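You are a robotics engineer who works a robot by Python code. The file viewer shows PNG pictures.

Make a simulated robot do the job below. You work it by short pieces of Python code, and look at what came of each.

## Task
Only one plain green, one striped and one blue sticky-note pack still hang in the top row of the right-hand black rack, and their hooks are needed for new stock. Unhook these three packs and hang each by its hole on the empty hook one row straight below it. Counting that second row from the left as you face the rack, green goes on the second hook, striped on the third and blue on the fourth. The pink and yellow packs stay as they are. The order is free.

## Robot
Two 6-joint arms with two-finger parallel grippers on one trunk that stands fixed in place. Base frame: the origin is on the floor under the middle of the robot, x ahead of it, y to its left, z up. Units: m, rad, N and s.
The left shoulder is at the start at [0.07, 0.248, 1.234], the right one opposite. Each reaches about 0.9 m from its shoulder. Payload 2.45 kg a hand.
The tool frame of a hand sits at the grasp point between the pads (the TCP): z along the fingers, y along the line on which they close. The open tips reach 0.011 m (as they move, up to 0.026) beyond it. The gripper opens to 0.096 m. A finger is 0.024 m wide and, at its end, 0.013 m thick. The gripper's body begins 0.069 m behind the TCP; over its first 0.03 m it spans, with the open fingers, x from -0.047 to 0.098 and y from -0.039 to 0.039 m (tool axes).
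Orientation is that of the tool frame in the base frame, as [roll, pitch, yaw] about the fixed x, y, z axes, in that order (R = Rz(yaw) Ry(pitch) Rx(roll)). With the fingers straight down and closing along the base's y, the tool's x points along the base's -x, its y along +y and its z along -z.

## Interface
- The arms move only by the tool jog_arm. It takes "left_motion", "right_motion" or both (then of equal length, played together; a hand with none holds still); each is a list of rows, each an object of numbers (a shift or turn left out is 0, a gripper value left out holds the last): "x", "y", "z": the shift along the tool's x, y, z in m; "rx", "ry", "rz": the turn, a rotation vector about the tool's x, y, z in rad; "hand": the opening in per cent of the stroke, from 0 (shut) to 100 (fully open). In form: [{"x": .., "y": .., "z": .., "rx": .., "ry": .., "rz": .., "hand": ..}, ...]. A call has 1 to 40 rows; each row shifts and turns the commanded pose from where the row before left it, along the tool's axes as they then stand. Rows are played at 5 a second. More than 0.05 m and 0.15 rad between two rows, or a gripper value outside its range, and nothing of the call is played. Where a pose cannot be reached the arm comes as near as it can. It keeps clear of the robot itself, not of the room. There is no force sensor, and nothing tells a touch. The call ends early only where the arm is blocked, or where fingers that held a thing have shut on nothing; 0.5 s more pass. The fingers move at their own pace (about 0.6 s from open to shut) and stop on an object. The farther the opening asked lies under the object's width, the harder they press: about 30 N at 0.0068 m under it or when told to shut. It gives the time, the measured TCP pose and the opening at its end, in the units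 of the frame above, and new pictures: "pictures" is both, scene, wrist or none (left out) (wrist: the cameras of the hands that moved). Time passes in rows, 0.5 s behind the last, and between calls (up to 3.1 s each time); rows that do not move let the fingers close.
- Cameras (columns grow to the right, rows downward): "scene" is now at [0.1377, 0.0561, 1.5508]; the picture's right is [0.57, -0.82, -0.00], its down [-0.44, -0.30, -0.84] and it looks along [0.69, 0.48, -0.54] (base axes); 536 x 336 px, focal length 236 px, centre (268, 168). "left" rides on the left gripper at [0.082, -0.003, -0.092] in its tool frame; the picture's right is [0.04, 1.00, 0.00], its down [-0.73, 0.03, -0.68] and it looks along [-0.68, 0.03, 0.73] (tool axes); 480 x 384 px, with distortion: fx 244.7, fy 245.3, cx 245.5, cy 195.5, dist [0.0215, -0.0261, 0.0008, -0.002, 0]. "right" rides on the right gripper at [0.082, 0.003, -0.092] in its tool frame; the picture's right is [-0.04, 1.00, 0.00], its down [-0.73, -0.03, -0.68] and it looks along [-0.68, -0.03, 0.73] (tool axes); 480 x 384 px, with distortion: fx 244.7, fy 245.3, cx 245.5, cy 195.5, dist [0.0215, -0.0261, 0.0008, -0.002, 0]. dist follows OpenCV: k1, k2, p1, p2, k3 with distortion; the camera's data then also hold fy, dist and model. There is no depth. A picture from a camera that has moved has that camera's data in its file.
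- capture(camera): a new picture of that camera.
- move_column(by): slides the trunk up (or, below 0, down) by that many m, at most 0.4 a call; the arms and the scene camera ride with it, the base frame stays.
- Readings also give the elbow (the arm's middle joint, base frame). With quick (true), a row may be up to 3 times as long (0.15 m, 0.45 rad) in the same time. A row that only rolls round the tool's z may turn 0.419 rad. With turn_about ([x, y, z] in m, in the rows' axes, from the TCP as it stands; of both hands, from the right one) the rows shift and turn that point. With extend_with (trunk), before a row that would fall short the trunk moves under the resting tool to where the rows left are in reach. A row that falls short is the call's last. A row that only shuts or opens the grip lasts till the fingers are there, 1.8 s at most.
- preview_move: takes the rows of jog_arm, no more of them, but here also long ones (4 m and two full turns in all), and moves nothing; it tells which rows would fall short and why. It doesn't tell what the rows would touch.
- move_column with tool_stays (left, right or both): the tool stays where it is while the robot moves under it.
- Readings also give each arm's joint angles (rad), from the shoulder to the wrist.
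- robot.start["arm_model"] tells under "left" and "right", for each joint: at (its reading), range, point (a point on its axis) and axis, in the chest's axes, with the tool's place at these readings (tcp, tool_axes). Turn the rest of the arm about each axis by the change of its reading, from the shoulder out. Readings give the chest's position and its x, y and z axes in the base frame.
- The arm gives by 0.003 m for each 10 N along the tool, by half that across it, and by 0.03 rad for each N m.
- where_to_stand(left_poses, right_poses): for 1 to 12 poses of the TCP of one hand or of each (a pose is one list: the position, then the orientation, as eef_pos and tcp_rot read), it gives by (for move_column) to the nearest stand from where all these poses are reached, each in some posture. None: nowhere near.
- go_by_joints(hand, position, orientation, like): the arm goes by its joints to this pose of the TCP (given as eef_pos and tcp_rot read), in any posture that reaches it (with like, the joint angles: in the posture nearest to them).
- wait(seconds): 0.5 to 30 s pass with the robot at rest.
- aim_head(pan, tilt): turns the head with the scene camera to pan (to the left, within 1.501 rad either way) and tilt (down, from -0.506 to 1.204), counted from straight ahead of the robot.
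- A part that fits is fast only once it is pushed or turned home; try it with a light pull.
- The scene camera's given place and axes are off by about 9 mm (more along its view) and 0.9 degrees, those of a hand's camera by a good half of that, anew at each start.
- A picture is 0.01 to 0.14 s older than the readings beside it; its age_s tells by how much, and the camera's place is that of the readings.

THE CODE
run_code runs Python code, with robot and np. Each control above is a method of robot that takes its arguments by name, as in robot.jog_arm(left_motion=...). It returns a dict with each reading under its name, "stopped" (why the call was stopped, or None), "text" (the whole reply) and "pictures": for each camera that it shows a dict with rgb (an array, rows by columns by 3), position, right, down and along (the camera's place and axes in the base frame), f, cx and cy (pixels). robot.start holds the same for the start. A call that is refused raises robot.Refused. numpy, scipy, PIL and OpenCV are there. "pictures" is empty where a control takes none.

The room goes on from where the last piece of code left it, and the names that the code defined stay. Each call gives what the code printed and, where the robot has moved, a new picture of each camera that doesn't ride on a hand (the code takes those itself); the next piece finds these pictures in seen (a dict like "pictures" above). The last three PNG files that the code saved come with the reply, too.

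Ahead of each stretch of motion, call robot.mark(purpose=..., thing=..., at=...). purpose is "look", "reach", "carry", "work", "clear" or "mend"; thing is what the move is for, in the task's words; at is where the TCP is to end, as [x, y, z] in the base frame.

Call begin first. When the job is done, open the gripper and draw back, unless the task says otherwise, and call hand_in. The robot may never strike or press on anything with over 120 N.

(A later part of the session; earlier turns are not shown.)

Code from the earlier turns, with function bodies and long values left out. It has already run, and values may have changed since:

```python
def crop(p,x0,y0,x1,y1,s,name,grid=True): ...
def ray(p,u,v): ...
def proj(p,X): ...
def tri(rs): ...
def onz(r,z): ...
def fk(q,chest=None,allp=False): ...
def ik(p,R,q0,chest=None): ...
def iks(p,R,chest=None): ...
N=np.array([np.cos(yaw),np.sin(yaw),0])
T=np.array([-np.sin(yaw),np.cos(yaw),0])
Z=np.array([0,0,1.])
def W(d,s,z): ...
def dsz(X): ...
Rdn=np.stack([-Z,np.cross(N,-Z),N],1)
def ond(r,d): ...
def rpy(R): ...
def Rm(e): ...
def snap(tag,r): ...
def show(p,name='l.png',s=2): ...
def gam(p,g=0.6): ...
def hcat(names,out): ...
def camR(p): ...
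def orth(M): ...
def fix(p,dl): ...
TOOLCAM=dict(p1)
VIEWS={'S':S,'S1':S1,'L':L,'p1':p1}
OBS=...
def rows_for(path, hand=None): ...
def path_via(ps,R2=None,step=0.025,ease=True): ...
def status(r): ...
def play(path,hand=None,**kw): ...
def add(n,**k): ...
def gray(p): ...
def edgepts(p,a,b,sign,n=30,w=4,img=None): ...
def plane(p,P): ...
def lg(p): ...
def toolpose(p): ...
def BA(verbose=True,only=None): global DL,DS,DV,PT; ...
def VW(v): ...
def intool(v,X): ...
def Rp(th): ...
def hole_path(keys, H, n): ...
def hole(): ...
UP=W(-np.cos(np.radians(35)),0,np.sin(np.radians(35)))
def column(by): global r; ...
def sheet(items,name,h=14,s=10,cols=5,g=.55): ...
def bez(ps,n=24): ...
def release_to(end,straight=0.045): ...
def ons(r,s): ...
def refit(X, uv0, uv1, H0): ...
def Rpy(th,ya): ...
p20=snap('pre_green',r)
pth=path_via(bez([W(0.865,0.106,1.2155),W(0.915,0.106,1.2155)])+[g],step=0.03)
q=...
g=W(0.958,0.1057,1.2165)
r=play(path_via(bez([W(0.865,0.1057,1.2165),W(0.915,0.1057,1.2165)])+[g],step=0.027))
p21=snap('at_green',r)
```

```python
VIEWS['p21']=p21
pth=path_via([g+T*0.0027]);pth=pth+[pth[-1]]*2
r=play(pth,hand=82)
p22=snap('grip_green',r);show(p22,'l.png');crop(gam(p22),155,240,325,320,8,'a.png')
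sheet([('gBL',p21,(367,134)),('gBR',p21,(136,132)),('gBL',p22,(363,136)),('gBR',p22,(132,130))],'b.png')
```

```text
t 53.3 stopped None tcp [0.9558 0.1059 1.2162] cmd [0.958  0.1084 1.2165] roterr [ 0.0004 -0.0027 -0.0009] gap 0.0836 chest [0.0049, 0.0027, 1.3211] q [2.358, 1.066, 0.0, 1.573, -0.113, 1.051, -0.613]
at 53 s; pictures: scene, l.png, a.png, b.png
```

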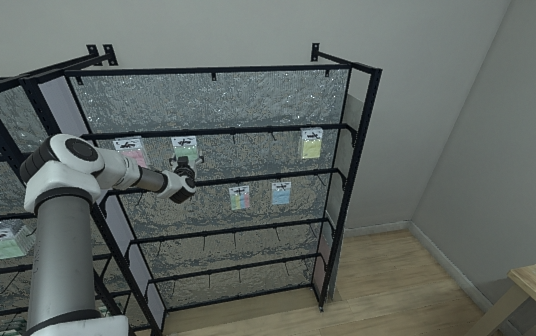

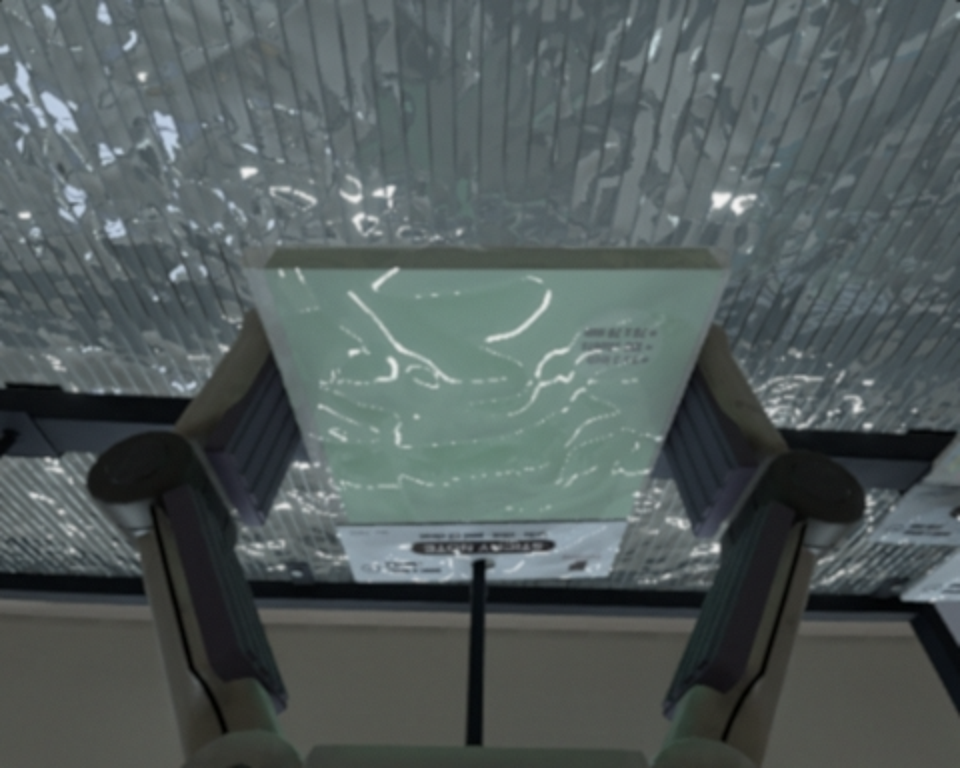

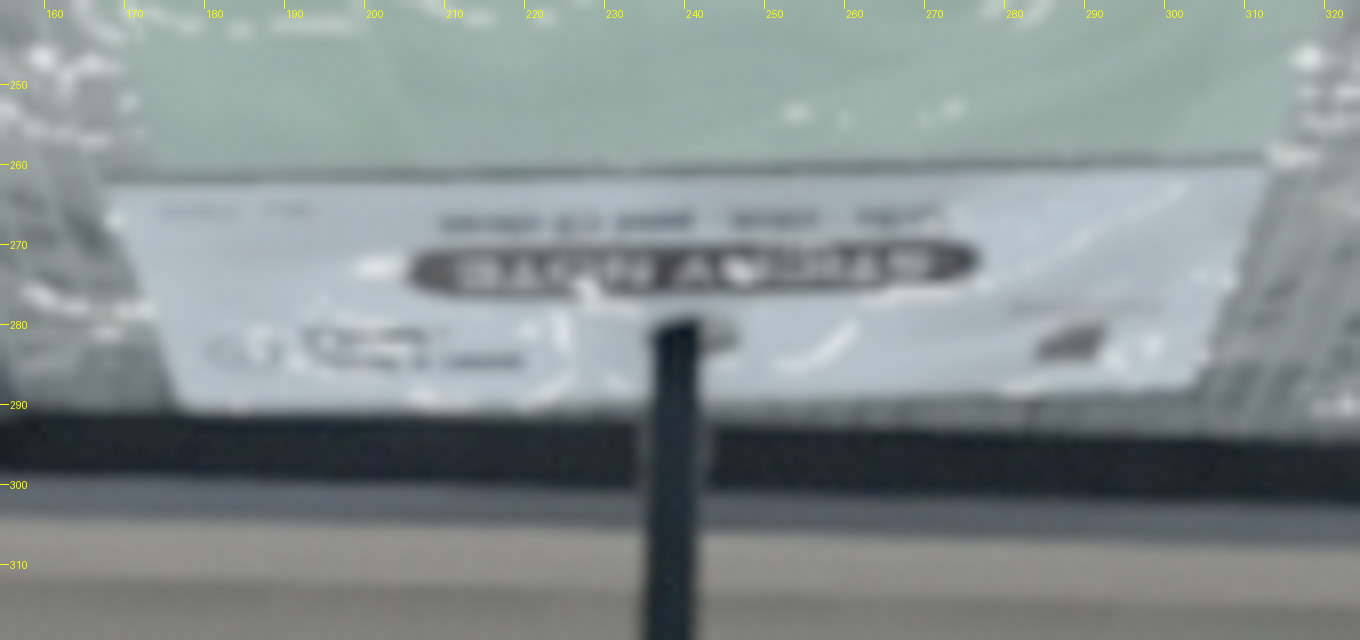

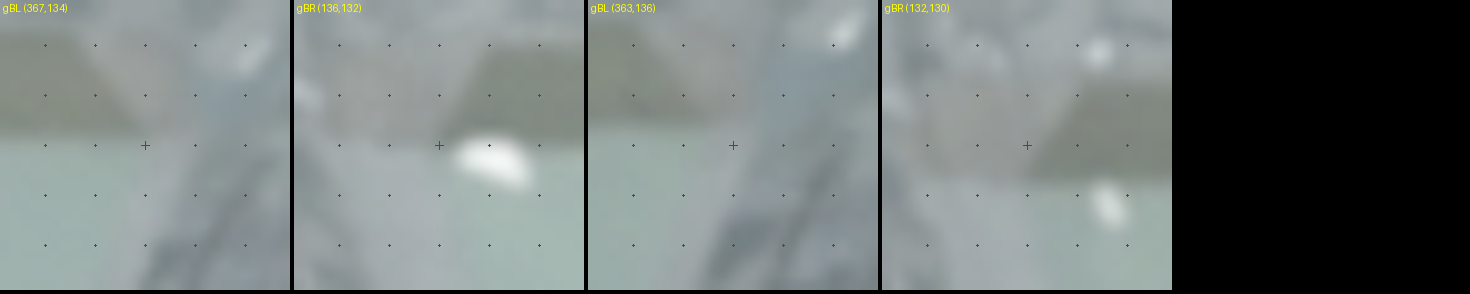

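```python
add('gBL',p21=(367.3,133.3));add('gBR',p21=(135.7,132.4));add('gTR',p21=(179.3,291));add('gTL',p21=(307,288.6));add('ghBR',p21=(169.8,262.7));add('ghBL',p21=(316.6,260.6));add('govL',p21=(280,272.3));add('govR',p21=(207,273.7))
BA(only='g')
TC=fix(TOOLCAM,DL)
ns=['gBL','gBR','gTR','gTL','ghBR','ghBL','govL','govR'];Xs=[intool('p21',PT[n]) for n in ns];print(np.array(Xs),intool('p21',PT['gtip']))
zc=np.mean([x[2] for x in Xs[2:]]);H21=onz(ray(TC,243.6,281.8),zc);print(H21)
H=refit(Xs,[OBS[n]['p21'] for n in ns],[(361,134.2),(131,133.7),(176.7,291),(304,288),(167.5,262.8),(314,260),(277.2,271.9),(204.7,273.7)],H21);print(H,proj(TC,H),dsz(hole()))
t_,R_=toolpose(p22);print(dsz(t_+R_@H),dsz(p22['tcp']+p22['R']@H))
t_,R_=toolpose(fix(p21,DV['p21']));print('BA hole',dsz(t_+R_@H21))
ANG=[0.,0.]
def hole_path2(keys,n):
    out=[];h0=hole();a0=np.array(ANG)
    for (h1,a1),k in zip(keys,n):
        a1=np.array(a1)
        for u in np.arange(1,k+1)/k:
            R=Rpy(*(a0+(a1-a0)*u));out.append((h0+(h1-h0)*u-R@H,R))
        h0,a0=h1,a1
    return out
A=(0.25,0.17)
h0=hole();b=h0+W(-0.049,-0.0012,0.002)
pth=hole_path2([(h0+W(-0.003,-0.001,0.0016),(0.02,0.01)),(b+N*0.004,A),(b,A),(b+UP*0.024,A),(b+UP*0.024+W(-0.026,0.002,0.003),A)],[1,7,1,5,2])
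print(robot.preview_move(left_motion=rows_for(pth))['text'][:300])
q=r['left_joint angles']
for p_,R_ in pth:
    q,e=ik(p_,R_,q,1.321);print(dsz(p_+R_@H),np.round(q,2),round(e,4))
```

```text
DL [ 0.0019 -0.0034  0.015  -0.0028 -0.0056 -0.0044] [0.0003 0.0007 0.0007 0.0025 0.002  0.0018]
DS [-0.0026 -0.0049 -0.0093  0.0158  0.0052 -0.0039] [0.0057 0.0072 0.0027 0.0081 0.0062 0.0035]
[ 0.0108  0.0095 -0.0327] cost 103.74759896466867 finger res [-0.7  0.2 -1.2 -1.1  1.   1.5  0.8  1.3  1.2 -0.6  0.5 -0.9 -0.7 -1.6
 -1.1  0.5]
{'L': array([ 0.0003,  0.0002, -0.0004, -0.0025,  0.0023,  0.0013]), 'p1': array([-0.0001, -0.    ,  0.0003, -0.0008, -0.0003,  0.0019]), 'p2': array([-0.0016,  0.0005, -0.0006, -0.0006,  0.0011,  0.001 ]), 'p3': array([-0.0002, -0.0011, -0.0003, -0.    ,  0.0007, -0.0011]), 'p5': array([ 0.0003, -0.0004,  0.0004,  0.    ,  0.0003,  0.0014]), 'p6': array([ 0.0001,  0.0007, -0.0006,  0.0005, -0.0015,  0.0001]), 'p7': array([-0.0003,  0.0012,  0.0011, -0.001 ,  0.0007,  0.0001]), 'p8': array([ 0.0007,  0.0001, -0.0003, -0.0003,  0.001 ,  0.0002]), 'p9': array([-0.0002, -0.    , -0.0002,  0.0002, -0.001 ,  0.0002]), 'p12': array([-0.    ,  0.0003,  0.0005,  0.0014, -0.0003, -0.0001]), 'p13': array([ 0.0006, -0.0004, -0.0008,  0.0023, -0.002 ,  0.0016]), 'p15': array([ 0.0004, -0.0003,  0.0004, -0.0025, -0.0003, -0.0016]), 'p16': array([-0.    , -0.0001, -0.0005,  0.0001, -0.0013,  0.0001]), 'p19': array([-0.0001,  0.0002,  0.0003, -0.0016, -0.0001, -0.0006]), 'p20': array([-0.0005, -0.0011,  0.0004,  0.0007,  0.0019, -0.0006]), 'p21': array([ 0.0004,  0.0003, -0.0007,  0.0013, -0.0006,  0.0001])}
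gTR [0.9546 0.064  1.2999] {'S1': [0.0, -0.0], 'p1': [-0.5, -0.0], 'p19': [-0.1, 0.2], 'p20': [0.8, -0.1], 'p21': [-0.1, 0.0]}
gtip [0.89   0.105  1.2975] {'p12': [0.0, 0.0], 'p15': [-0.1, -0.0], 'p19': [0.0, -0.0]}
gbend [0.9081 0.1074 1.2903] {'p12': [-0.1, 0.1], 'p15': [0.1, -0.1]}
gBL [0.9519 0.1437 1.1804] {'p15': [-0.0, 0.2], 'S1': [0.7, 0.0], 'p16': [-0.2, -0.2], 'p20': [0.0, -0.0], 'p21': [0.1, 0.0]}
gTL [0.9583 0.1492 1.2993] {'p19': [-0.1, 0.1], 'S1': [-0.3, 0.0], 'p20': [0.7, 0.4], 'p21': [-0.4, -0.3]}
gBR [0.9513 0.0672 1.183 ] {'p19': [0.4, -0.4], 'p12': [0.8, -0.4], 'p20': [-0.3, 0.5], 'p21': [-0.1, -0.0]}
ghBR [0.9547 0.0635 1.2662] {'p20': [0.1, -0.2], 'p19': [-0.5, 0.2], 'p1': [0.1, 0.3], 'p21': [0.1, -0.1]}
ghBL [0.9564 0.1471 1.2629] {'p20': [-0.2, -0.2], 'p19': [0.2, 0.1], 'p21': [0.1, 0.1]}
govL [0.9567 0.128  1.2771] {'p20': [-0.1, -0.1], 'p21': [0.1, 0.1]}
govR [0.9555 0.0837 1.2789] {'p20': [-0.1, -0.3], 'p19': [-1.1, 0.2], 'p1': [0.1, -0.1], 'p21': [0.3, 0.2]}
[[ 0.0356  0.0406 -0.005 ]
 [ 0.033  -0.036  -0.0055]
 [-0.0839 -0.0391 -0.0029]
 [-0.0834  0.0461  0.0007]
 [-0.0502 -0.0396 -0.0026]
 [-0.0469  0.044  -0.001 ]
 [-0.0611  0.0249 -0.0008]
 [-0.0629 -0.0193 -0.0019]] [-0.0811  0.0018 -0.0676]
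[-0.0725  0.003  -0.0014]
motion [-0.0006 -0.0017  0.0003  0.0038  0.0019 -0.0013] res 0.6412540112909255
[-0.0731  0.0014 -0.001 ] [[241.0895 281.5182]] [0.957  0.1098 1.2896]
[0.956  0.1084 1.2902] [0.9546 0.1073 1.2893]
BA hole [0.9561 0.1061 1.2885]
every row is in reach
[0.954  0.1088 1.2912] [ 2.36  1.06  0.    1.57 -0.08  1.04 -0.63] 0.0
[0.948  0.1088 1.2913] [ 2.4   1.07  0.    1.61 -0.02  1.04 -0.69] 0.0
[0.942  0.1088 1.2914] [ 2.43  1.07  0.    1.65  0.04  1.06 -0.75] 0.0
[0.936  0.1087 1.2914] [ 2.47  1.08  0.    1.69  0.09  1.07 -0.8 ] 0.0
[0.93   0.1087 1.2915] [ 2.5   1.08  0.    1.72  0.15  1.08 -0.85] 0.0
[0.924  0.1087 1.2915] [ 2.52  1.08  0.    1.75  0.21  1.1  -0.88] 0.0
[0.918  0.1087 1.2916] [ 2.55  1.08  0.    1.77  0.27  1.12 -0.92] 0.0
[0.912  0.1086 1.2916] [ 2.57  1.07  0.    1.8   0.33  1.14 -0.95] 0.0
[0.908  0.1086 1.2916] [ 2.58  1.08  0.    1.82  0.33  1.15 -0.95] 0.0
[0.9041 0.1086 1.2944] [ 2.6   1.09  0.    1.83  0.33  1.16 -0.97] 0.0
[0.9002 0.1086 1.2971] [ 2.62  1.1   0.    1.85  0.33  1.18 -0.99] 0.0
[0.8963 0.1086 1.2999] [ 2.64  1.12  0.    1.86  0.33  1.19 -1.01] 0.0
[0.8923 0.1086 1.3027] [ 2.66  1.13  0.    1.88  0.33  1.21 -1.03] 0.0
[0.8884 0.1086 1.3054] [ 2.68  1.14  0.    1.9   0.33  1.22 -1.05] 0.0
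[0.8754 0.1096 1.3069] [ 2.73  1.19  0.    1.95  0.32  1.27 -1.09] 0.0
[0.8624 0.1106 1.3084] [ 2.78  1.24  0.    2.    0.3   1.32 -1.15] 0.0
at 53 s; pictures: scene
```

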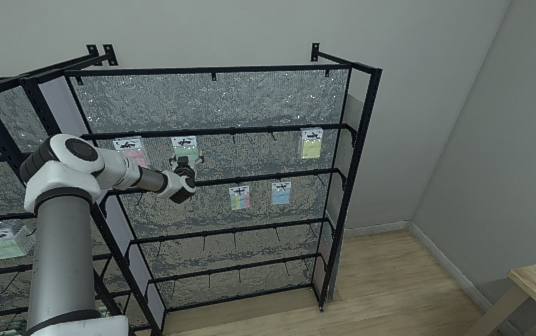

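```python
H=np.array([-0.0725,0.0014,-0.0013])
robot.mark(purpose='carry',thing='green sticky-note pack',at=W(0.948,0.116,0.974).tolist())
h0=hole();b=h0+W(-0.048,-0.0014,0.0012)
r=play(hole_path2([(h0+W(-0.003,-0.001,0.0014),(0.02,0.01)),(b+N*0.004,A),(b,A)],[1,7,1]));ANG=list(A)
p23=snap('bend_green',r);show(p23,'l.png');crop(gam(p23),160,240,320,360,8,'a.png')
t_,R_=toolpose(p23);print(dsz(t_+R_@H),dsz(p23['tcp']+p23['R']@H),dsz(hole()),proj(fix(p23,DL),PT['gtip']))
```

```text
t 55.5 stopped None tcp [0.891  0.1026 1.2187] cmd [0.8925 0.1042 1.2196] roterr [ 0.0047  0.0018 -0.0023] gap 0.0836 chest [0.0047, 0.0027, 1.3211] q [2.599, 1.1, 0.0, 1.831, 0.319, 1.162, -0.967]
[0.908  0.1077 1.2895] [0.9073 0.107  1.2892] [0.9087 0.1084 1.2902] [[240.7347 315.7521]]
at 56 s; pictures: scene, l.png, a.png
```

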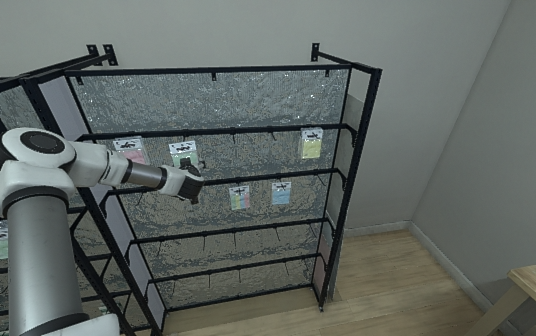

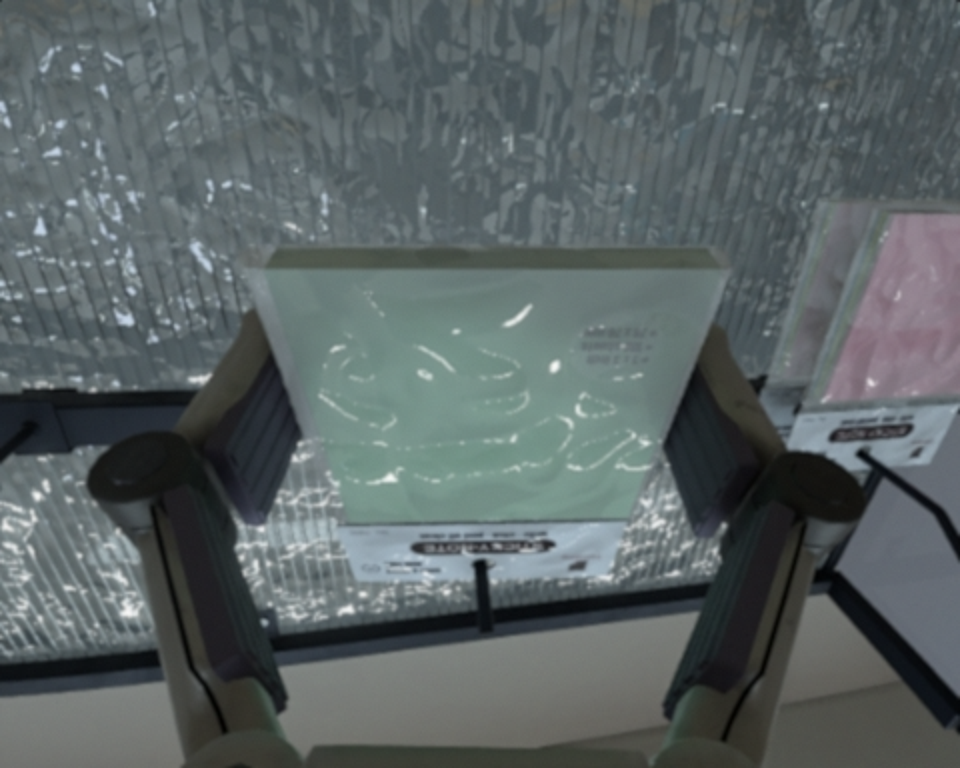

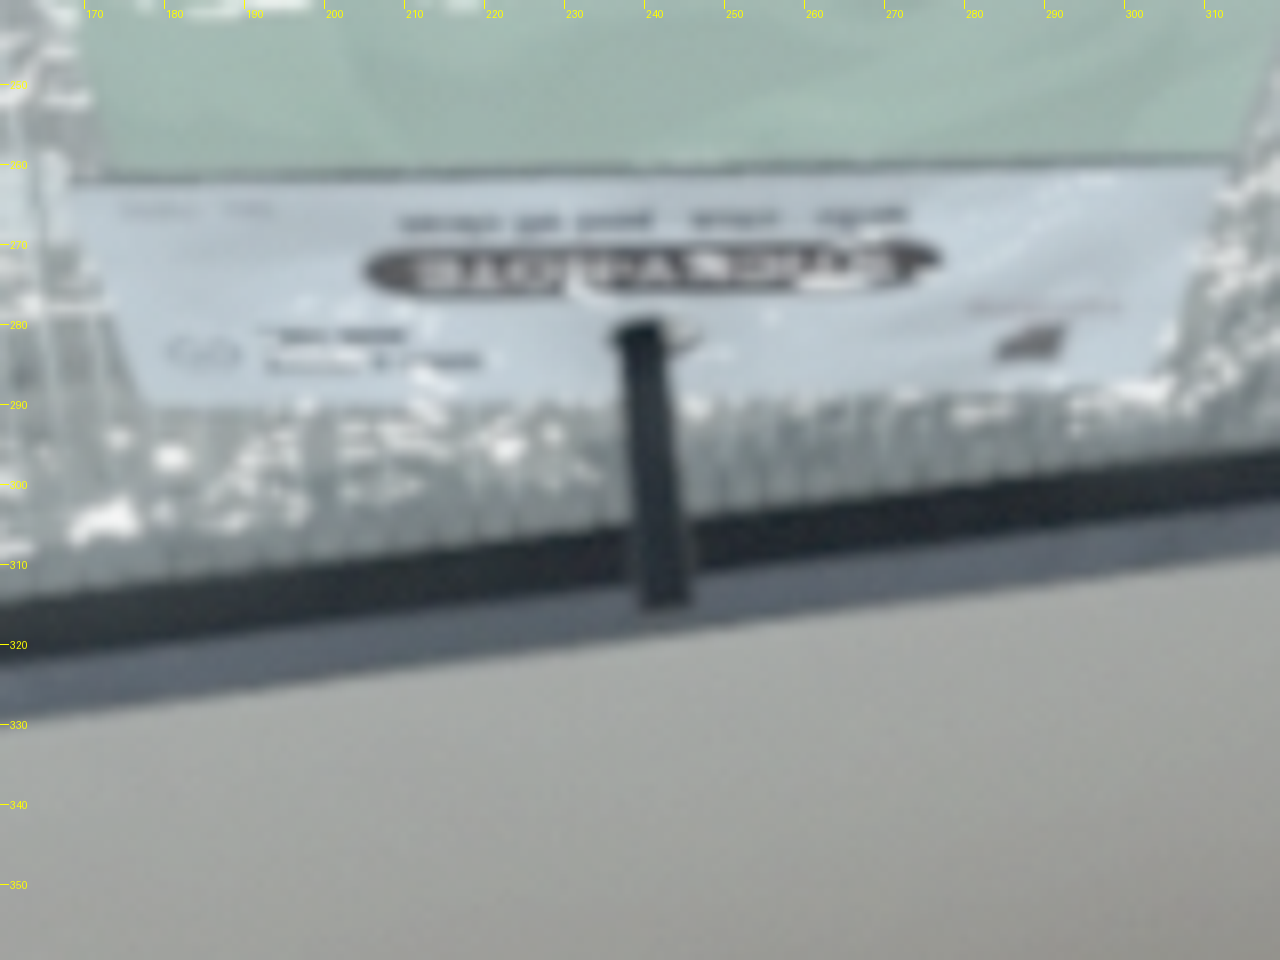

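```python
b=hole()-T*0.0006
pth=hole_path2([(b+UP*0.024,A),(b+UP*0.024+W(-0.027,0.005,0.003),A)],[5,2])
print(robot.preview_move(left_motion=rows_for(pth))['text'][:300])
r=play(pth)
p24=snap('off_green',r);show(p24,'a.png',1)
gq=gray(p24);print('header at hook line',gq[285:289,236:246].min())
if r['stopped'] is None and gq[285:289,236:246].min()>80 and r['left_finger_gap']>0.082:
    r=column(float(1.162-hole()[2]))
    p25=snap('B_green',r);show(p25,'l.png');crop(gam(p25,.45),190,45,290,120,12,'b.png')
```

```text
every row is in reach
t 57.4 stopped None tcp [0.8451 0.1068 1.2333] cmd [0.8458 0.1086 1.2364] roterr [ 0.0027  0.0018 -0.0028] gap 0.0836 chest [0.0033, 0.0012, 1.3206] q [2.81, 1.285, 0.0, 2.009, 0.281, 1.33, -1.185]
header at hook line 151.0
t 59.9 stopped None tcp [0.8444 0.1066 1.0892] cmd [0.8458 0.1086 1.0914] roterr [ 0.0028  0.0008 -0.0035] gap 0.0836 chest [0.0025, 0.0007, 1.1758] q [2.812, 1.285, 0.0, 2.009, 0.283, 1.33, -1.185]
dz -0.14480000000000004
at 60 s; pictures: scene, a.png, l.png, b.png
```

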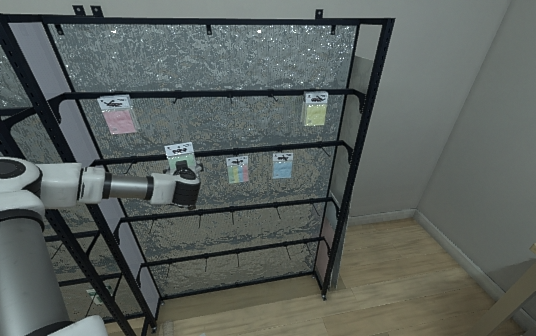

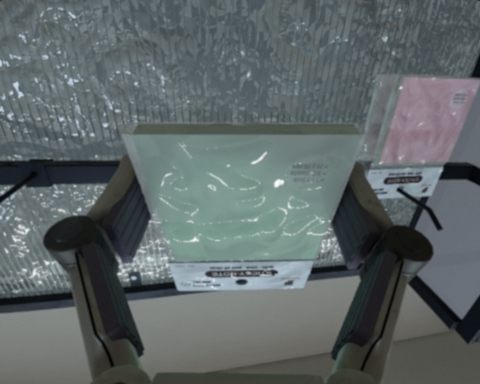

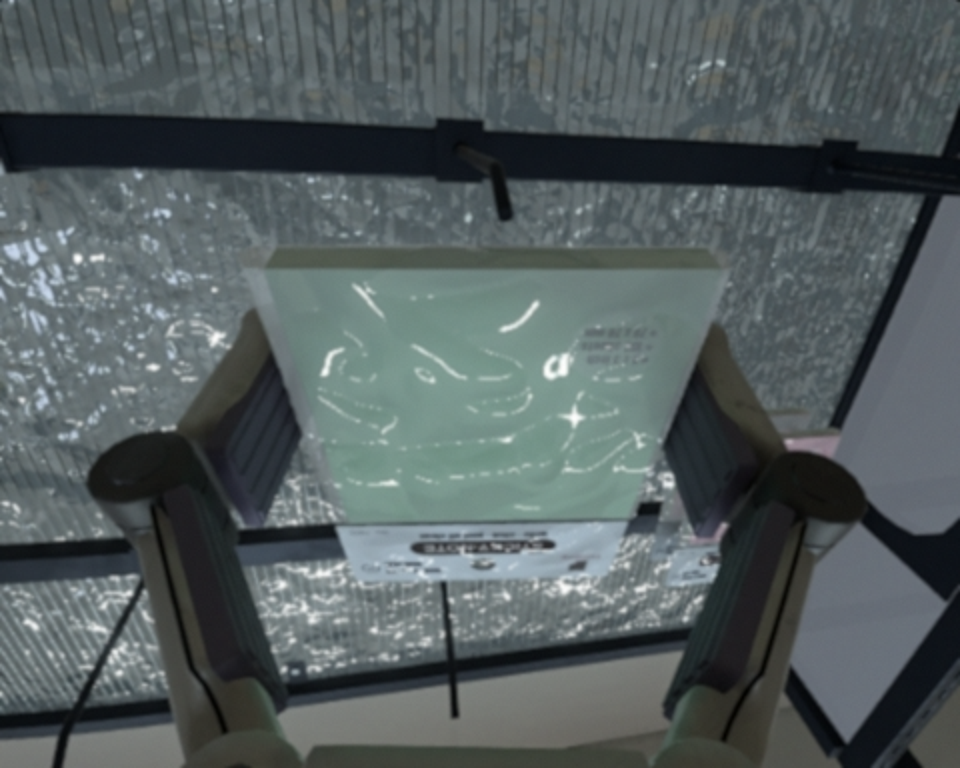

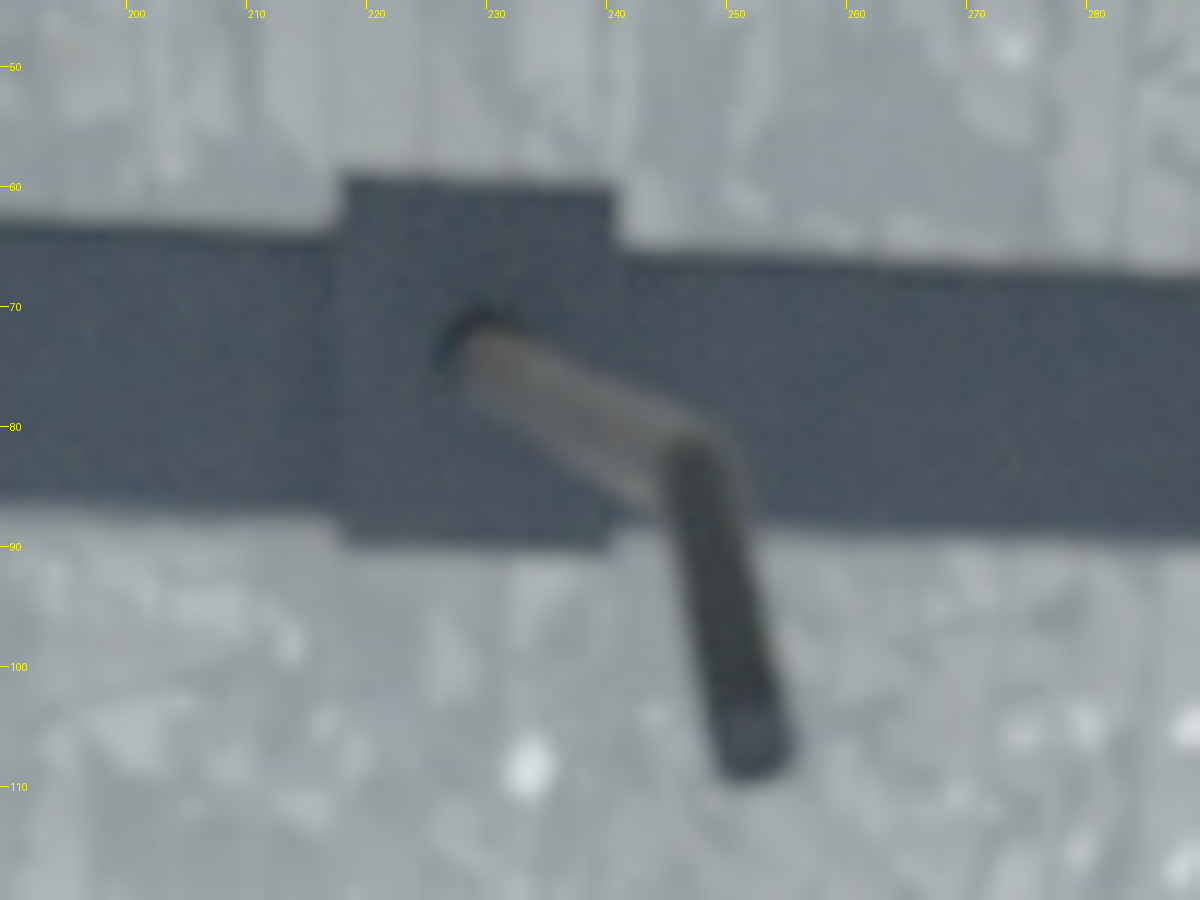

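```python
VIEWS['p25']=p25
sheet([('gtip',p25,(227,358)),('c1R',p25,(412,70)),('c1L',p25,(429,70)),('h1base',p25,(418,82)),('pBL',p25,(419,218))],'a.png')
add('h2tip',p25=(252.2,107));add('c2R',p25=(217.7,58.9));add('c2L',p25=(241.2,59.9));add('h2base',p25=(229.7,74));add('gtip',p25=(227.2,358.3))
BA(only='hc')
t_,R_=toolpose(fix(p25,DV['p25']));print('hole',dsz(t_+R_@H),'tcp',dsz(p25['tcp']+p25['R']@H),'cmd',dsz(hole()),'tip-hole',dsz(PT['h2tip']-(t_+R_@H)),dsz(PT['gtip']))
```

```text
DL [ 0.0019 -0.0034  0.015  -0.0029 -0.0057 -0.0041] [0.0003 0.0007 0.0007 0.0025 0.0019 0.0017]
DS [-0.0029 -0.0045 -0.0095  0.0163  0.0053 -0.0031] [0.0057 0.0072 0.0026 0.008  0.0062 0.0032]
[ 0.0108  0.0095 -0.0327] cost 104.9945879287659 finger res [-0.7  0.2 -1.2 -1.1  1.   1.5  0.8  1.4  1.2 -0.6  0.5 -1.  -0.7 -1.6
 -1.1  0.5]
{'L': array([ 0.0003,  0.0002, -0.0004, -0.0025,  0.0024,  0.0013]), 'p1': array([-0.0001, -0.    ,  0.0003, -0.0008, -0.0003,  0.0019]), 'p2': array([-0.0016,  0.0005, -0.0006, -0.0007,  0.0011,  0.001 ]), 'p3': array([-0.0002, -0.0011, -0.0003, -0.    ,  0.0007, -0.0011]), 'p5': array([ 0.0003, -0.0004,  0.0005, -0.    ,  0.0003,  0.0014]), 'p6': array([ 0.0001,  0.0007, -0.0006,  0.0005, -0.0015,  0.0001]), 'p7': array([-0.0003,  0.0012,  0.0011, -0.001 ,  0.0008,  0.0001]), 'p8': array([ 0.0007,  0.    , -0.0003, -0.0003,  0.001 ,  0.0001]), 'p9': array([-0.0001, -0.0001, -0.0002,  0.0003, -0.001 ,  0.0002]), 'p12': array([ 0.    ,  0.0003,  0.0005,  0.0015, -0.0004, -0.0001]), 'p13': array([ 0.0006, -0.0004, -0.0008,  0.0024, -0.002 ,  0.0016]), 'p15': array([ 0.0004, -0.0003,  0.0003, -0.0026,  0.    , -0.0016]), 'p16': array([ 0.    , -0.0001, -0.0005,  0.0001, -0.0011,  0.0001]), 'p19': array([-0.0001,  0.0004,  0.0003, -0.0011,  0.0002, -0.0007]),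 'p20': array([-0.0005, -0.001 ,  0.0004,  0.0006,  0.002 , -0.0005]), 'p21': array([ 0.0005,  0.0004, -0.0006,  0.0014, -0.0005,  0.0002]), 'p25': array([-0.0004, -0.0004,  0.    , -0.0006, -0.0014,  0.0004])}
h3base [ 1.0005 -0.077   1.0488] {'p12': [-0.3, -0.1], 'p8': [0.2, 0.1], 'p9': [-0.3, -0.2], 'p7': [0.2, -0.3], 'p15': [0.1, 0.5]}
h3tip [ 0.8909 -0.0768  1.0596] {'S': [-0.0, -0.0], 'L': [-0.0, 0.5], 'p12': [-0.1, 0.4], 'p15': [0.2, -0.3]}
h4tip [ 0.892  -0.2624  1.0603] {'p7': [-0.1, 0.0], 'p8': [-0.1, -0.1], 'p12': [0.3, 0.1]}
c3R [ 1.002  -0.0874  1.0372] {'p7': [-0.2, 0.3], 'p8': [0.0, 0.2], 'p9': [0.5, 0.1], 'p12': [0.0, -0.6], 'p15': [-0.3, -0.1]}
c3L [ 1.0009 -0.0663  1.0371] {'p7': [0.3, -0.1], 'p8': [0.0, 0.1], 'p9': [-0.1, -0.1], 'p12': [-0.4, 0.1], 'p15': [0.2, -0.2]}
c4R [ 1.0023 -0.2726  1.0376] {'p7': [-0.1, 0.1], 'p8': [0.1, -0.1]}
c4L [ 1.003  -0.2518  1.0374] {'p7': [0.0, 0.1], 'p8': [-0.1, -0.2], 'p16': [0.0, 0.1]}
h4base [ 1.0105 -0.2623  1.0493] {'p7': [0.1, -0.0], 'p8': [-0.1, 0.0]}
c2R [1.0011 0.1064 1.0367] {'p15': [-0.3, 0.0], 'p16': [0.3, 0.1], 'p19': [0.2, -0.1], 'p25': [-0.1, 0.0]}
c2L [0.9998 0.1274 1.0365] {'p15': [0.1, 0.1], 'p16': [-0.0, 0.0], 'p19': [-0.1, -0.2], 'p25': [0.0, 0.0]}
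h2base [0.9992 0.1171 1.0482] {'p15': [-0.1, -0.3], 'p16': [0.0, 0.0], 'p19': [0.0, 0.1], 'p25': [0.0, 0.1]}
h2tip [0.8916 0.1175 1.0594] {'p19': [-0.1, 0.1], 'S1': [-0.3, -0.0], 'p25': [0.1, -0.1]}
hole [0.8619 0.1102 1.1608] tcp [0.8606 0.1111 1.1597] cmd [0.862  0.1128 1.162 ] tip-hole [ 0.0297  0.0072 -0.1015] [0.8903 0.1055 1.2983]
at 60 s; pictures: a.png
```

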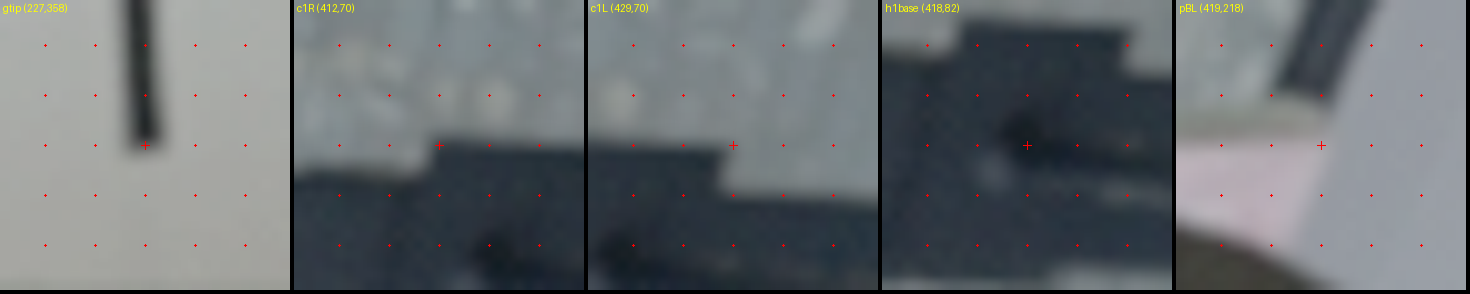

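```python
add('gtip',p25=(227,358.3));add('c1R',p25=(411.3,69.2));add('c1L',p25=(428.9,70.3));add('h1base',p25=(417.3,81.8));add('pBL',p25=(419.3,217))
tip=PT['h2tip']+W(0.0,0.0017,0.0005)
pth=hole_path2([(W(0.866,0.1185,1.10),A),(tip+UP*0.026,A),(tip+UP*0.008,A)],[4,2,3])
print(robot.preview_move(left_motion=rows_for(pth))['text'][:300])
r=play(pth)
p26=snap('pre_ins_green',r);show(p26,'l.png');VIEWS['p26']=p26
EST={k:ond(ray(VW('p25'),*OBS[k]['p25']),0.9995) for k in('c1R','c1L','h1base')};EST['pBL']=onz(ray(VW('p25'),419.3,217),1.185)
EST['Slogo']=ond(ray(VW('p19'),195,119.6),0.947);EST['STL']=ond(ray(VW('p19'),208.8,129.7),0.947)
print({k:dsz(v) for k,v in EST.items()})
items=[(n,p26,proj(fix(p26,DL),PT[n] if n in PT else EST[n])[0]) for n in ['c1R','c1L','h1base','pBL','c3L','c3R','h3base','Slogo','STL']]
sheet(items,'a.png')
t_,R_=toolpose(p26);print(dsz(t_+R_@H),dsz(p26['tcp']+p26['R']@H),dsz(hole()))
```

```text
every row is in reach
t 62.1 stopped None tcp [0.8666 0.1122 0.9916] cmd [0.8689 0.115  0.9939] roterr [ 0.0017  0.0008 -0.0023] gap 0.0836 chest [0.0039, 0.0002, 1.1767] q [2.37, 1.091, 0.0, 1.864, 0.185, 1.246, -0.724]
{'c1R': array([0.9995, 0.3028, 1.0363]), 'c1L': array([0.9995, 0.3241, 1.0362]), 'h1base': array([0.9995, 0.3147, 1.0476]), 'pBL': array([0.95  , 0.3324, 1.185 ]), 'Slogo': array([ 0.947 , -0.0463,  1.0511]), 'STL': array([ 0.947 , -0.0357,  1.0595])}
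[0.884  0.1165 1.0624] [0.8828 0.1166 1.0622] [0.8851 0.1192 1.0644]
at 62 s; pictures: scene, l.png, a.png
```

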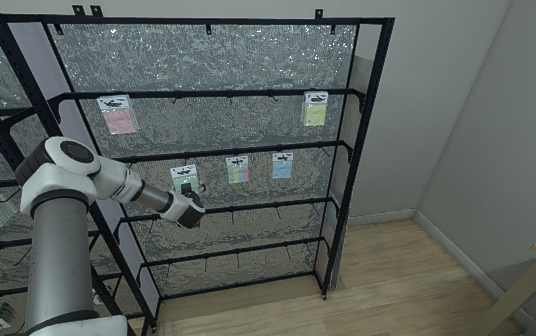

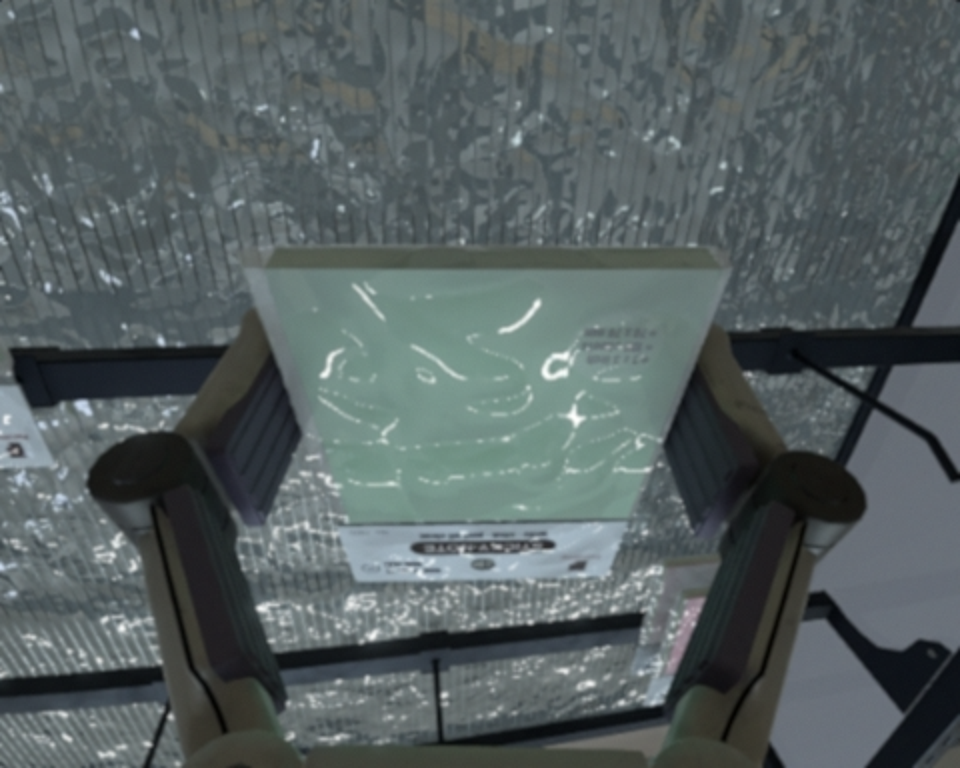

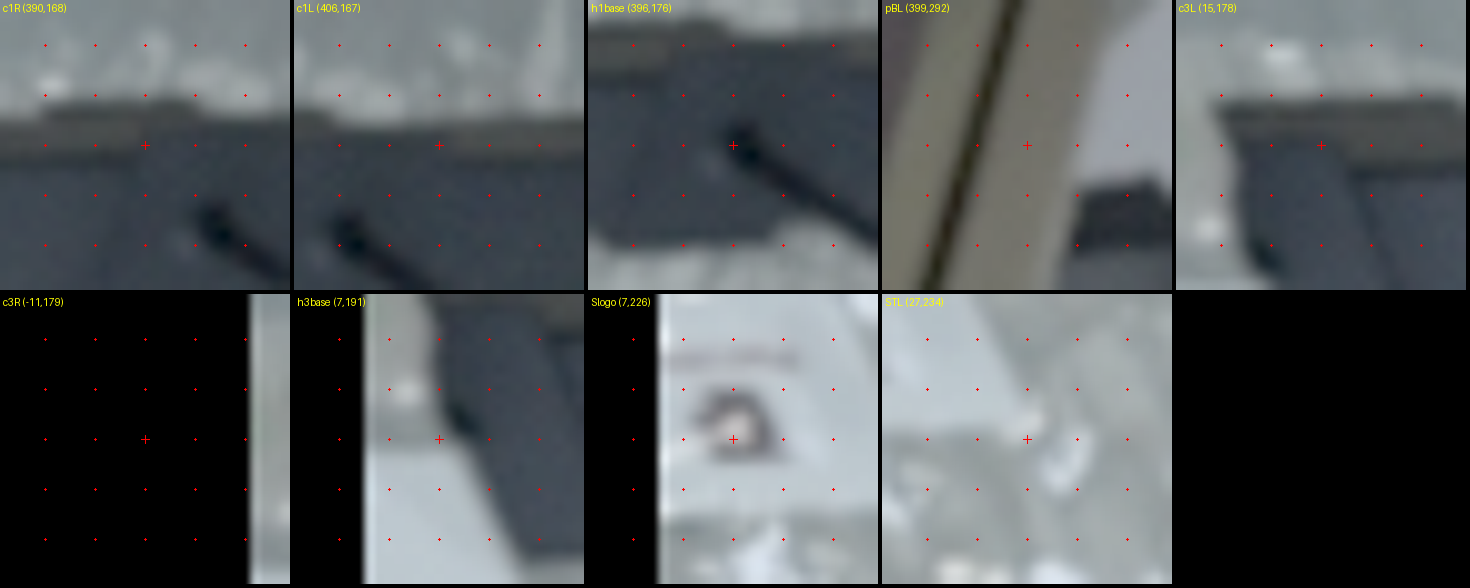

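```python
add('c1R',p26=(390.2,167.2));add('c1L',p26=(407.3,166.5));add('h1base',p26=(396.6,176.5));add('c3L',p26=(16,177));add('Slogo',p26=(7.2,224.8));add('STL',p26=(27.2,232.8))
BA(only='hcS')
t_,R_=toolpose(fix(p26,DV['p26']));print('hole',dsz(t_+R_@H),'cmd',dsz(hole()),'tip-hole',dsz(PT['h2tip']-(t_+R_@H)))
```

```text
DL [ 0.0019 -0.0033  0.015  -0.003  -0.0058 -0.0043] [0.0003 0.0007 0.0007 0.0025 0.0018 0.0016]
DS [-0.003  -0.0044 -0.0098  0.0163  0.0054 -0.0031] [0.0057 0.0072 0.0026 0.008  0.0062 0.0032]
[ 0.0108  0.0095 -0.0328] cost 105.74857543334507 finger res [-0.7  0.2 -1.1 -1.1  1.   1.5  0.8  1.3  1.2 -0.6  0.5 -0.9 -0.7 -1.6
 -1.1  0.5]
{'L': array([ 0.0003,  0.0002, -0.0005, -0.0024,  0.0024,  0.0015]), 'p1': array([-0.0001, -0.    ,  0.0002, -0.0008, -0.0003,  0.0019]), 'p2': array([-0.0016,  0.0005, -0.0006, -0.0007,  0.0011,  0.001 ]), 'p3': array([-0.0002, -0.0011, -0.0002, -0.    ,  0.0007, -0.0011]), 'p5': array([ 0.0003, -0.0004,  0.0005,  0.    ,  0.0003,  0.0015]), 'p6': array([ 0.0001,  0.0007, -0.0006,  0.0005, -0.0015,  0.0002]), 'p7': array([-0.0003,  0.0011,  0.0011, -0.001 ,  0.0008,  0.0002]), 'p8': array([ 0.0007,  0.    , -0.0003, -0.0003,  0.0011,  0.0002]), 'p9': array([-0.0002, -0.0001, -0.0003,  0.0004, -0.001 ,  0.0002]), 'p12': array([ 0.    ,  0.0003,  0.0005,  0.0015, -0.0003, -0.    ]), 'p13': array([ 0.0007, -0.0004, -0.0008,  0.0025, -0.002 ,  0.0016]), 'p15': array([ 0.0004, -0.0003,  0.0003, -0.0025, -0.    , -0.0015]), 'p16': array([ 0.0001, -0.0002, -0.0005,  0.0002, -0.0011,  0.0001]), 'p19': array([-0.0001,  0.0003,  0.0002, -0.001 ,  0.0003, -0.0006]), 'p20': array([-0.0005, -0.001 ,  0.0004,  0.0006,  0.0022, -0.0004]), 'p21': array([ 0.0006,  0.0003, -0.0006,  0.0015, -0.0004,  0.0002]), 'p25': array([-0.0003, -0.0005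,  0.    , -0.0004, -0.0009,  0.0004]), 'p26': array([-0.0002,  0.0006, -0.    , -0.001 , -0.0012, -0.0011])}
h3base [ 1.0006 -0.0769  1.0487] {'p12': [-0.3, -0.1], 'p8': [0.2, 0.1], 'p9': [-0.3, -0.2], 'p7': [0.2, -0.3], 'p15': [0.1, 0.5]}
h3tip [ 0.8909 -0.0768  1.0595] {'S': [-0.0, -0.0], 'L': [-0.0, 0.5], 'p12': [-0.1, 0.4], 'p15': [0.2, -0.3]}
h4tip [ 0.892  -0.2624  1.0603] {'p7': [-0.1, 0.0], 'p8': [-0.1, -0.1], 'p12': [0.3, 0.1]}
c3R [ 1.0021 -0.0874  1.0371] {'p7': [-0.2, 0.3], 'p8': [0.0, 0.2], 'p9': [0.5, 0.1], 'p12': [0.0, -0.6], 'p15': [-0.3, -0.1]}
c3L [ 1.001  -0.0662  1.037 ] {'p7': [0.3, -0.1], 'p8': [-0.0, 0.1], 'p9': [-0.1, -0.1], 'p12': [-0.4, 0.0], 'p15': [0.2, -0.2], 'p26': [-0.0, 0.0]}
c4R [ 1.0024 -0.2727  1.0376] {'p7': [-0.1, 0.1], 'p8': [0.1, -0.1]}
c4L [ 1.003  -0.2518  1.0374] {'p7': [0.0, 0.1], 'p8': [-0.1, -0.2], 'p16': [0.0, 0.1]}
h4base [ 1.0106 -0.2623  1.0493] {'p7': [0.1, -0.0], 'p8': [-0.1, 0.0]}
c2R [1.0012 0.1066 1.0366] {'p15': [-0.3, 0.0], 'p16': [0.3, 0.1], 'p19': [0.2, -0.1], 'p25': [-0.1, 0.0]}
c2L [1.     0.1275 1.0364] {'p15': [0.1, 0.1], 'p16': [-0.0, 0.0], 'p19': [-0.1, -0.2], 'p25': [-0.0, 0.0]}
h2base [0.9993 0.1173 1.0481] {'p15': [-0.1, -0.3], 'p16': [0.0, 0.0], 'p19': [0.0, 0.1], 'p25': [0.0, 0.1]}
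h2tip [0.8917 0.1176 1.0593] {'p19': [-0.1, 0.1], 'S1': [-0.3, -0.0], 'p25': [0.1, -0.1]}
Slogo [ 0.9461 -0.0461  1.0506] {'p19': [0.0, 0.1], 'p26': [-0.0, -0.1]}
STL [ 0.9462 -0.0356  1.0588] {'p19': [-0.0, -0.1], 'p26': [0.0, 0.1]}
c1R [0.9983 0.3017 1.0361] {'p25': [-0.1, -0.0], 'p26': [0.2, 0.0]}
c1L [0.9989 0.3239 1.036 ] {'p25': [0.1, 0.0], 'p26': [-0.1, -0.0]}
h1base [0.9973 0.3131 1.0473] {'p25': [0.1, 0.0], 'p26': [-0.1, -0.0]}
hole [0.8836 0.1161 1.0631] cmd [0.8851 0.1192 1.0644] tip-hole [ 0.008   0.0015 -0.0037]
at 62 s; pictures: none, as the robot has not moved
```

```python
tip=hole()+W(0.008,0.0014,-0.0034)
r=play(hole_path2([(tip+UP*0.004,A),(tip-UP*0.009,A)],[2,3]))
p27=snap('ins_green',r);show(p27,'l.png');crop(gam(p27),200,260,280,320,12,'b.png')
```

```text
t 63.5 stopped None tcp [0.8838 0.1129 0.9833] cmd [0.8842 0.1164 0.9853] roterr [ 0.0017  0.0008 -0.0023] gap 0.0836 chest [0.0039, 0.0002, 1.1767] q [2.309, 1.049, 0.0, 1.792, 0.19, 1.192, -0.667]
at 64 s; pictures: scene, l.png, b.png
```

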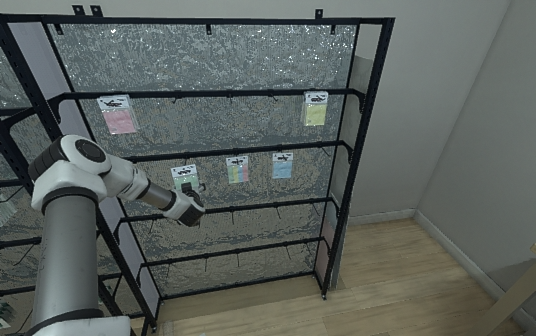

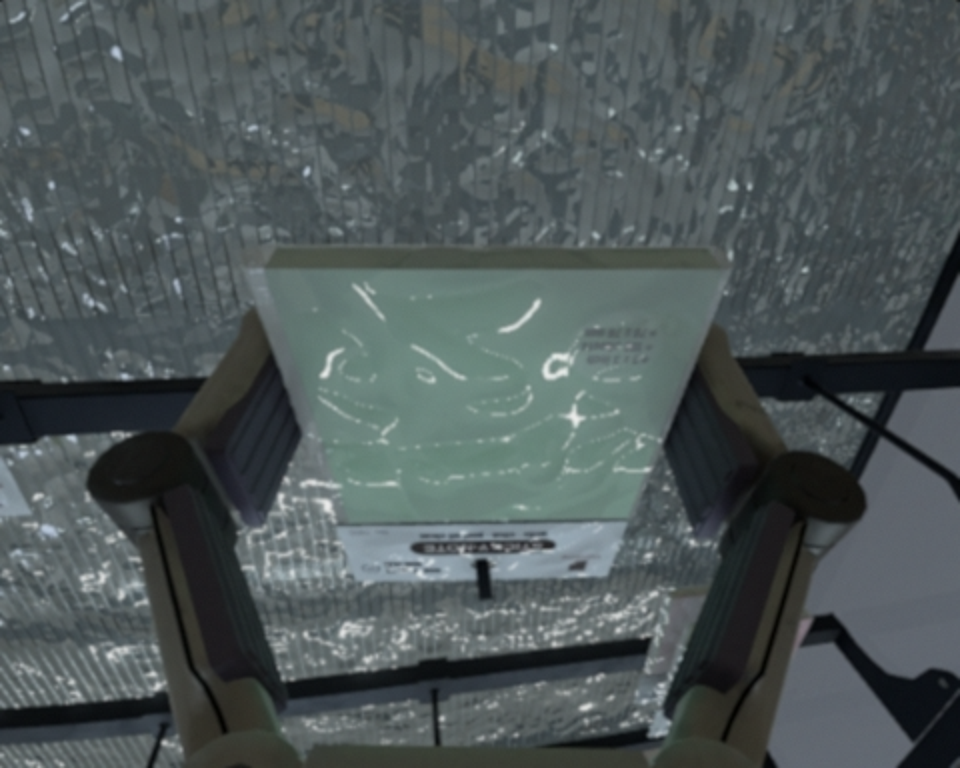

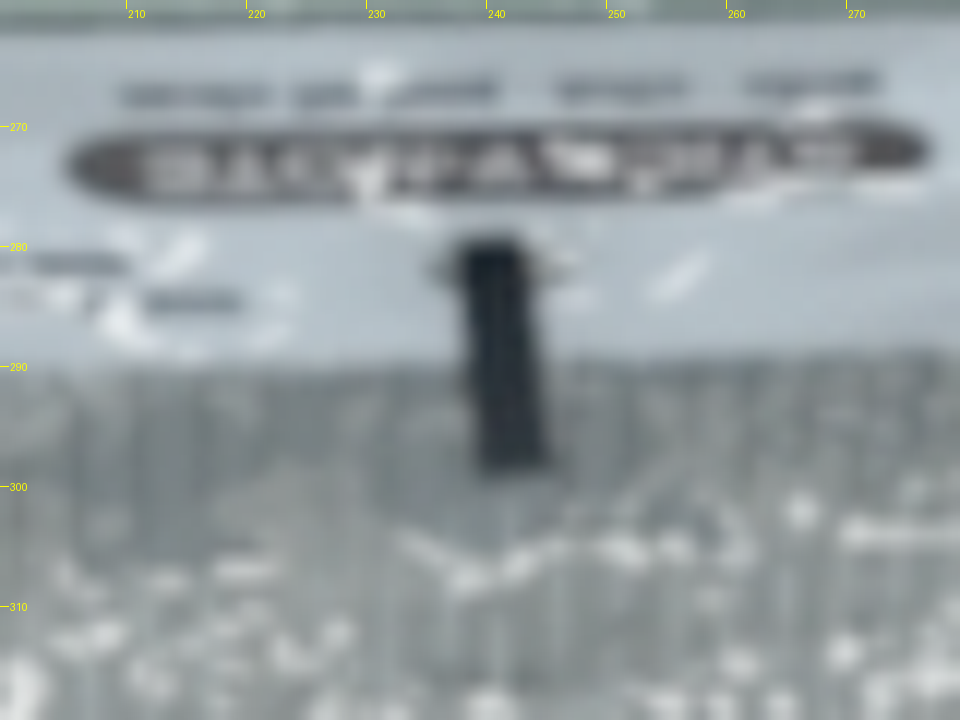

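```python
bend=tip-UP*0.0195-T*0.0003
r=play(hole_path2([(bend,A),(bend+N*0.037-T*0.0005,(0.02,0.01)),(bend+N*0.040-T*0.0005-Z*0.0014,(0,0))],[2,7,1]));ANG=[0.,0.]
p28=snap('on_green',r);show(p28,'a.png',1)
gq=gray(p28);wire=gq[292:340,234:245].min(1).mean();print('wire darkness',wire,gq[318:340,250:260].mean())
if r['stopped'] is None and wire<40:
    end=W(0.78,0.05,0.975)
    print(ik(end,Rdn,r['left_joint angles'],1.1767))
    robot.mark(purpose='clear',thing='green sticky-note pack',at=end.tolist())
    r=release_to(end,0.06)
    p29=snap('clear_green',r);show(p29,'l.png')
```

```text
t 65.9 stopped None tcp [0.9487 0.1171 0.974 ] cmd [0.9503 0.1184 0.976 ] roterr [0.0012 0.0022 0.0017] gap 0.0836 chest [0.0039, 0.0001, 1.1767] q [2.012, 0.965, 0.0, 1.478, -0.134, 1.173, -0.309]
wire darkness 14.152777777777779 48.73484848484849
(array([ 2.063 ,  0.8483,  0.    ,  2.0641,  0.0002,  1.7233, -0.3623]), np.float64(1.646848368114337e-13))
t 68.7 stopped None tcp [0.7777 0.0478 0.9736] cmd [0.78  0.05  0.975] roterr [ 0.0014  0.0028 -0.0001] gap 0.0961 chest [0.0037, -0.0001, 1.1767] q [2.066, 0.848, 0.0, 2.08, 0.0, 1.738, -0.363]
at 69 s; pictures: scene, a.png, l.png
```

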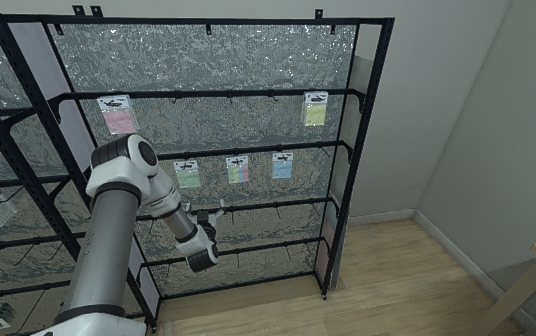

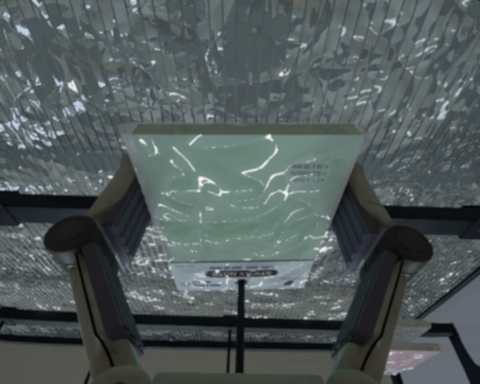

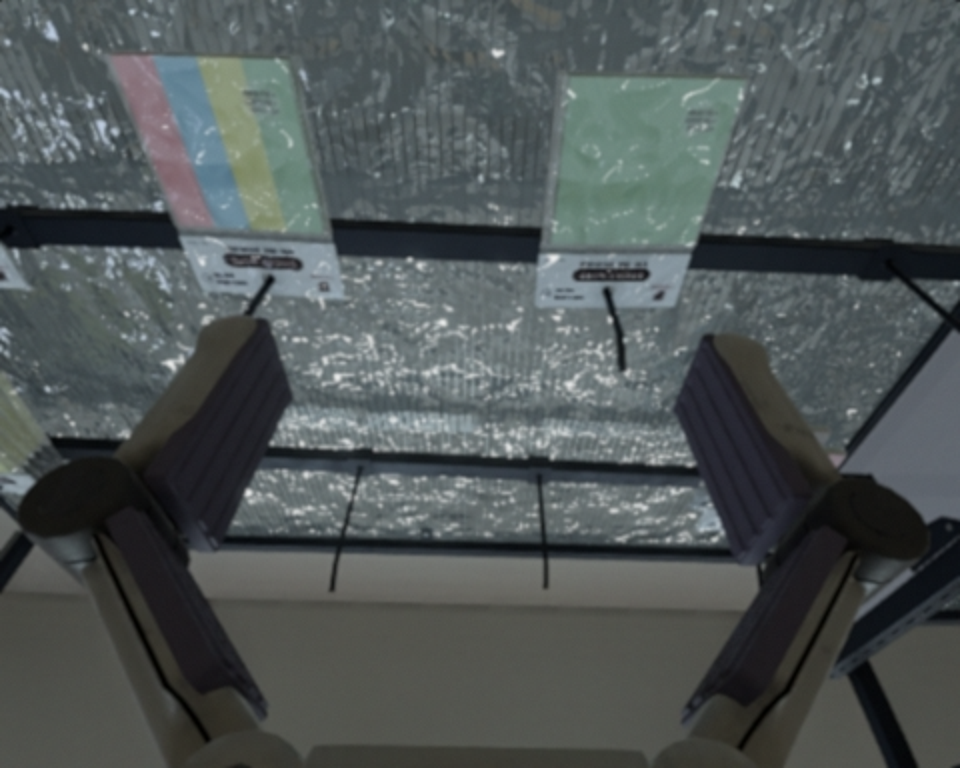

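```python
sc=robot.capture(camera='scene')['pictures']['scene'];crop(sc,80,75,370,215,5,'a.png',grid=False)
p30=snap('final',r);show(p30,'l.png');print(np.abs(gray(p30)-gray(p29))[20:160,40:390].mean())
```

```text
0.8183673469387757
at 69 s; pictures: a.png, l.png
```

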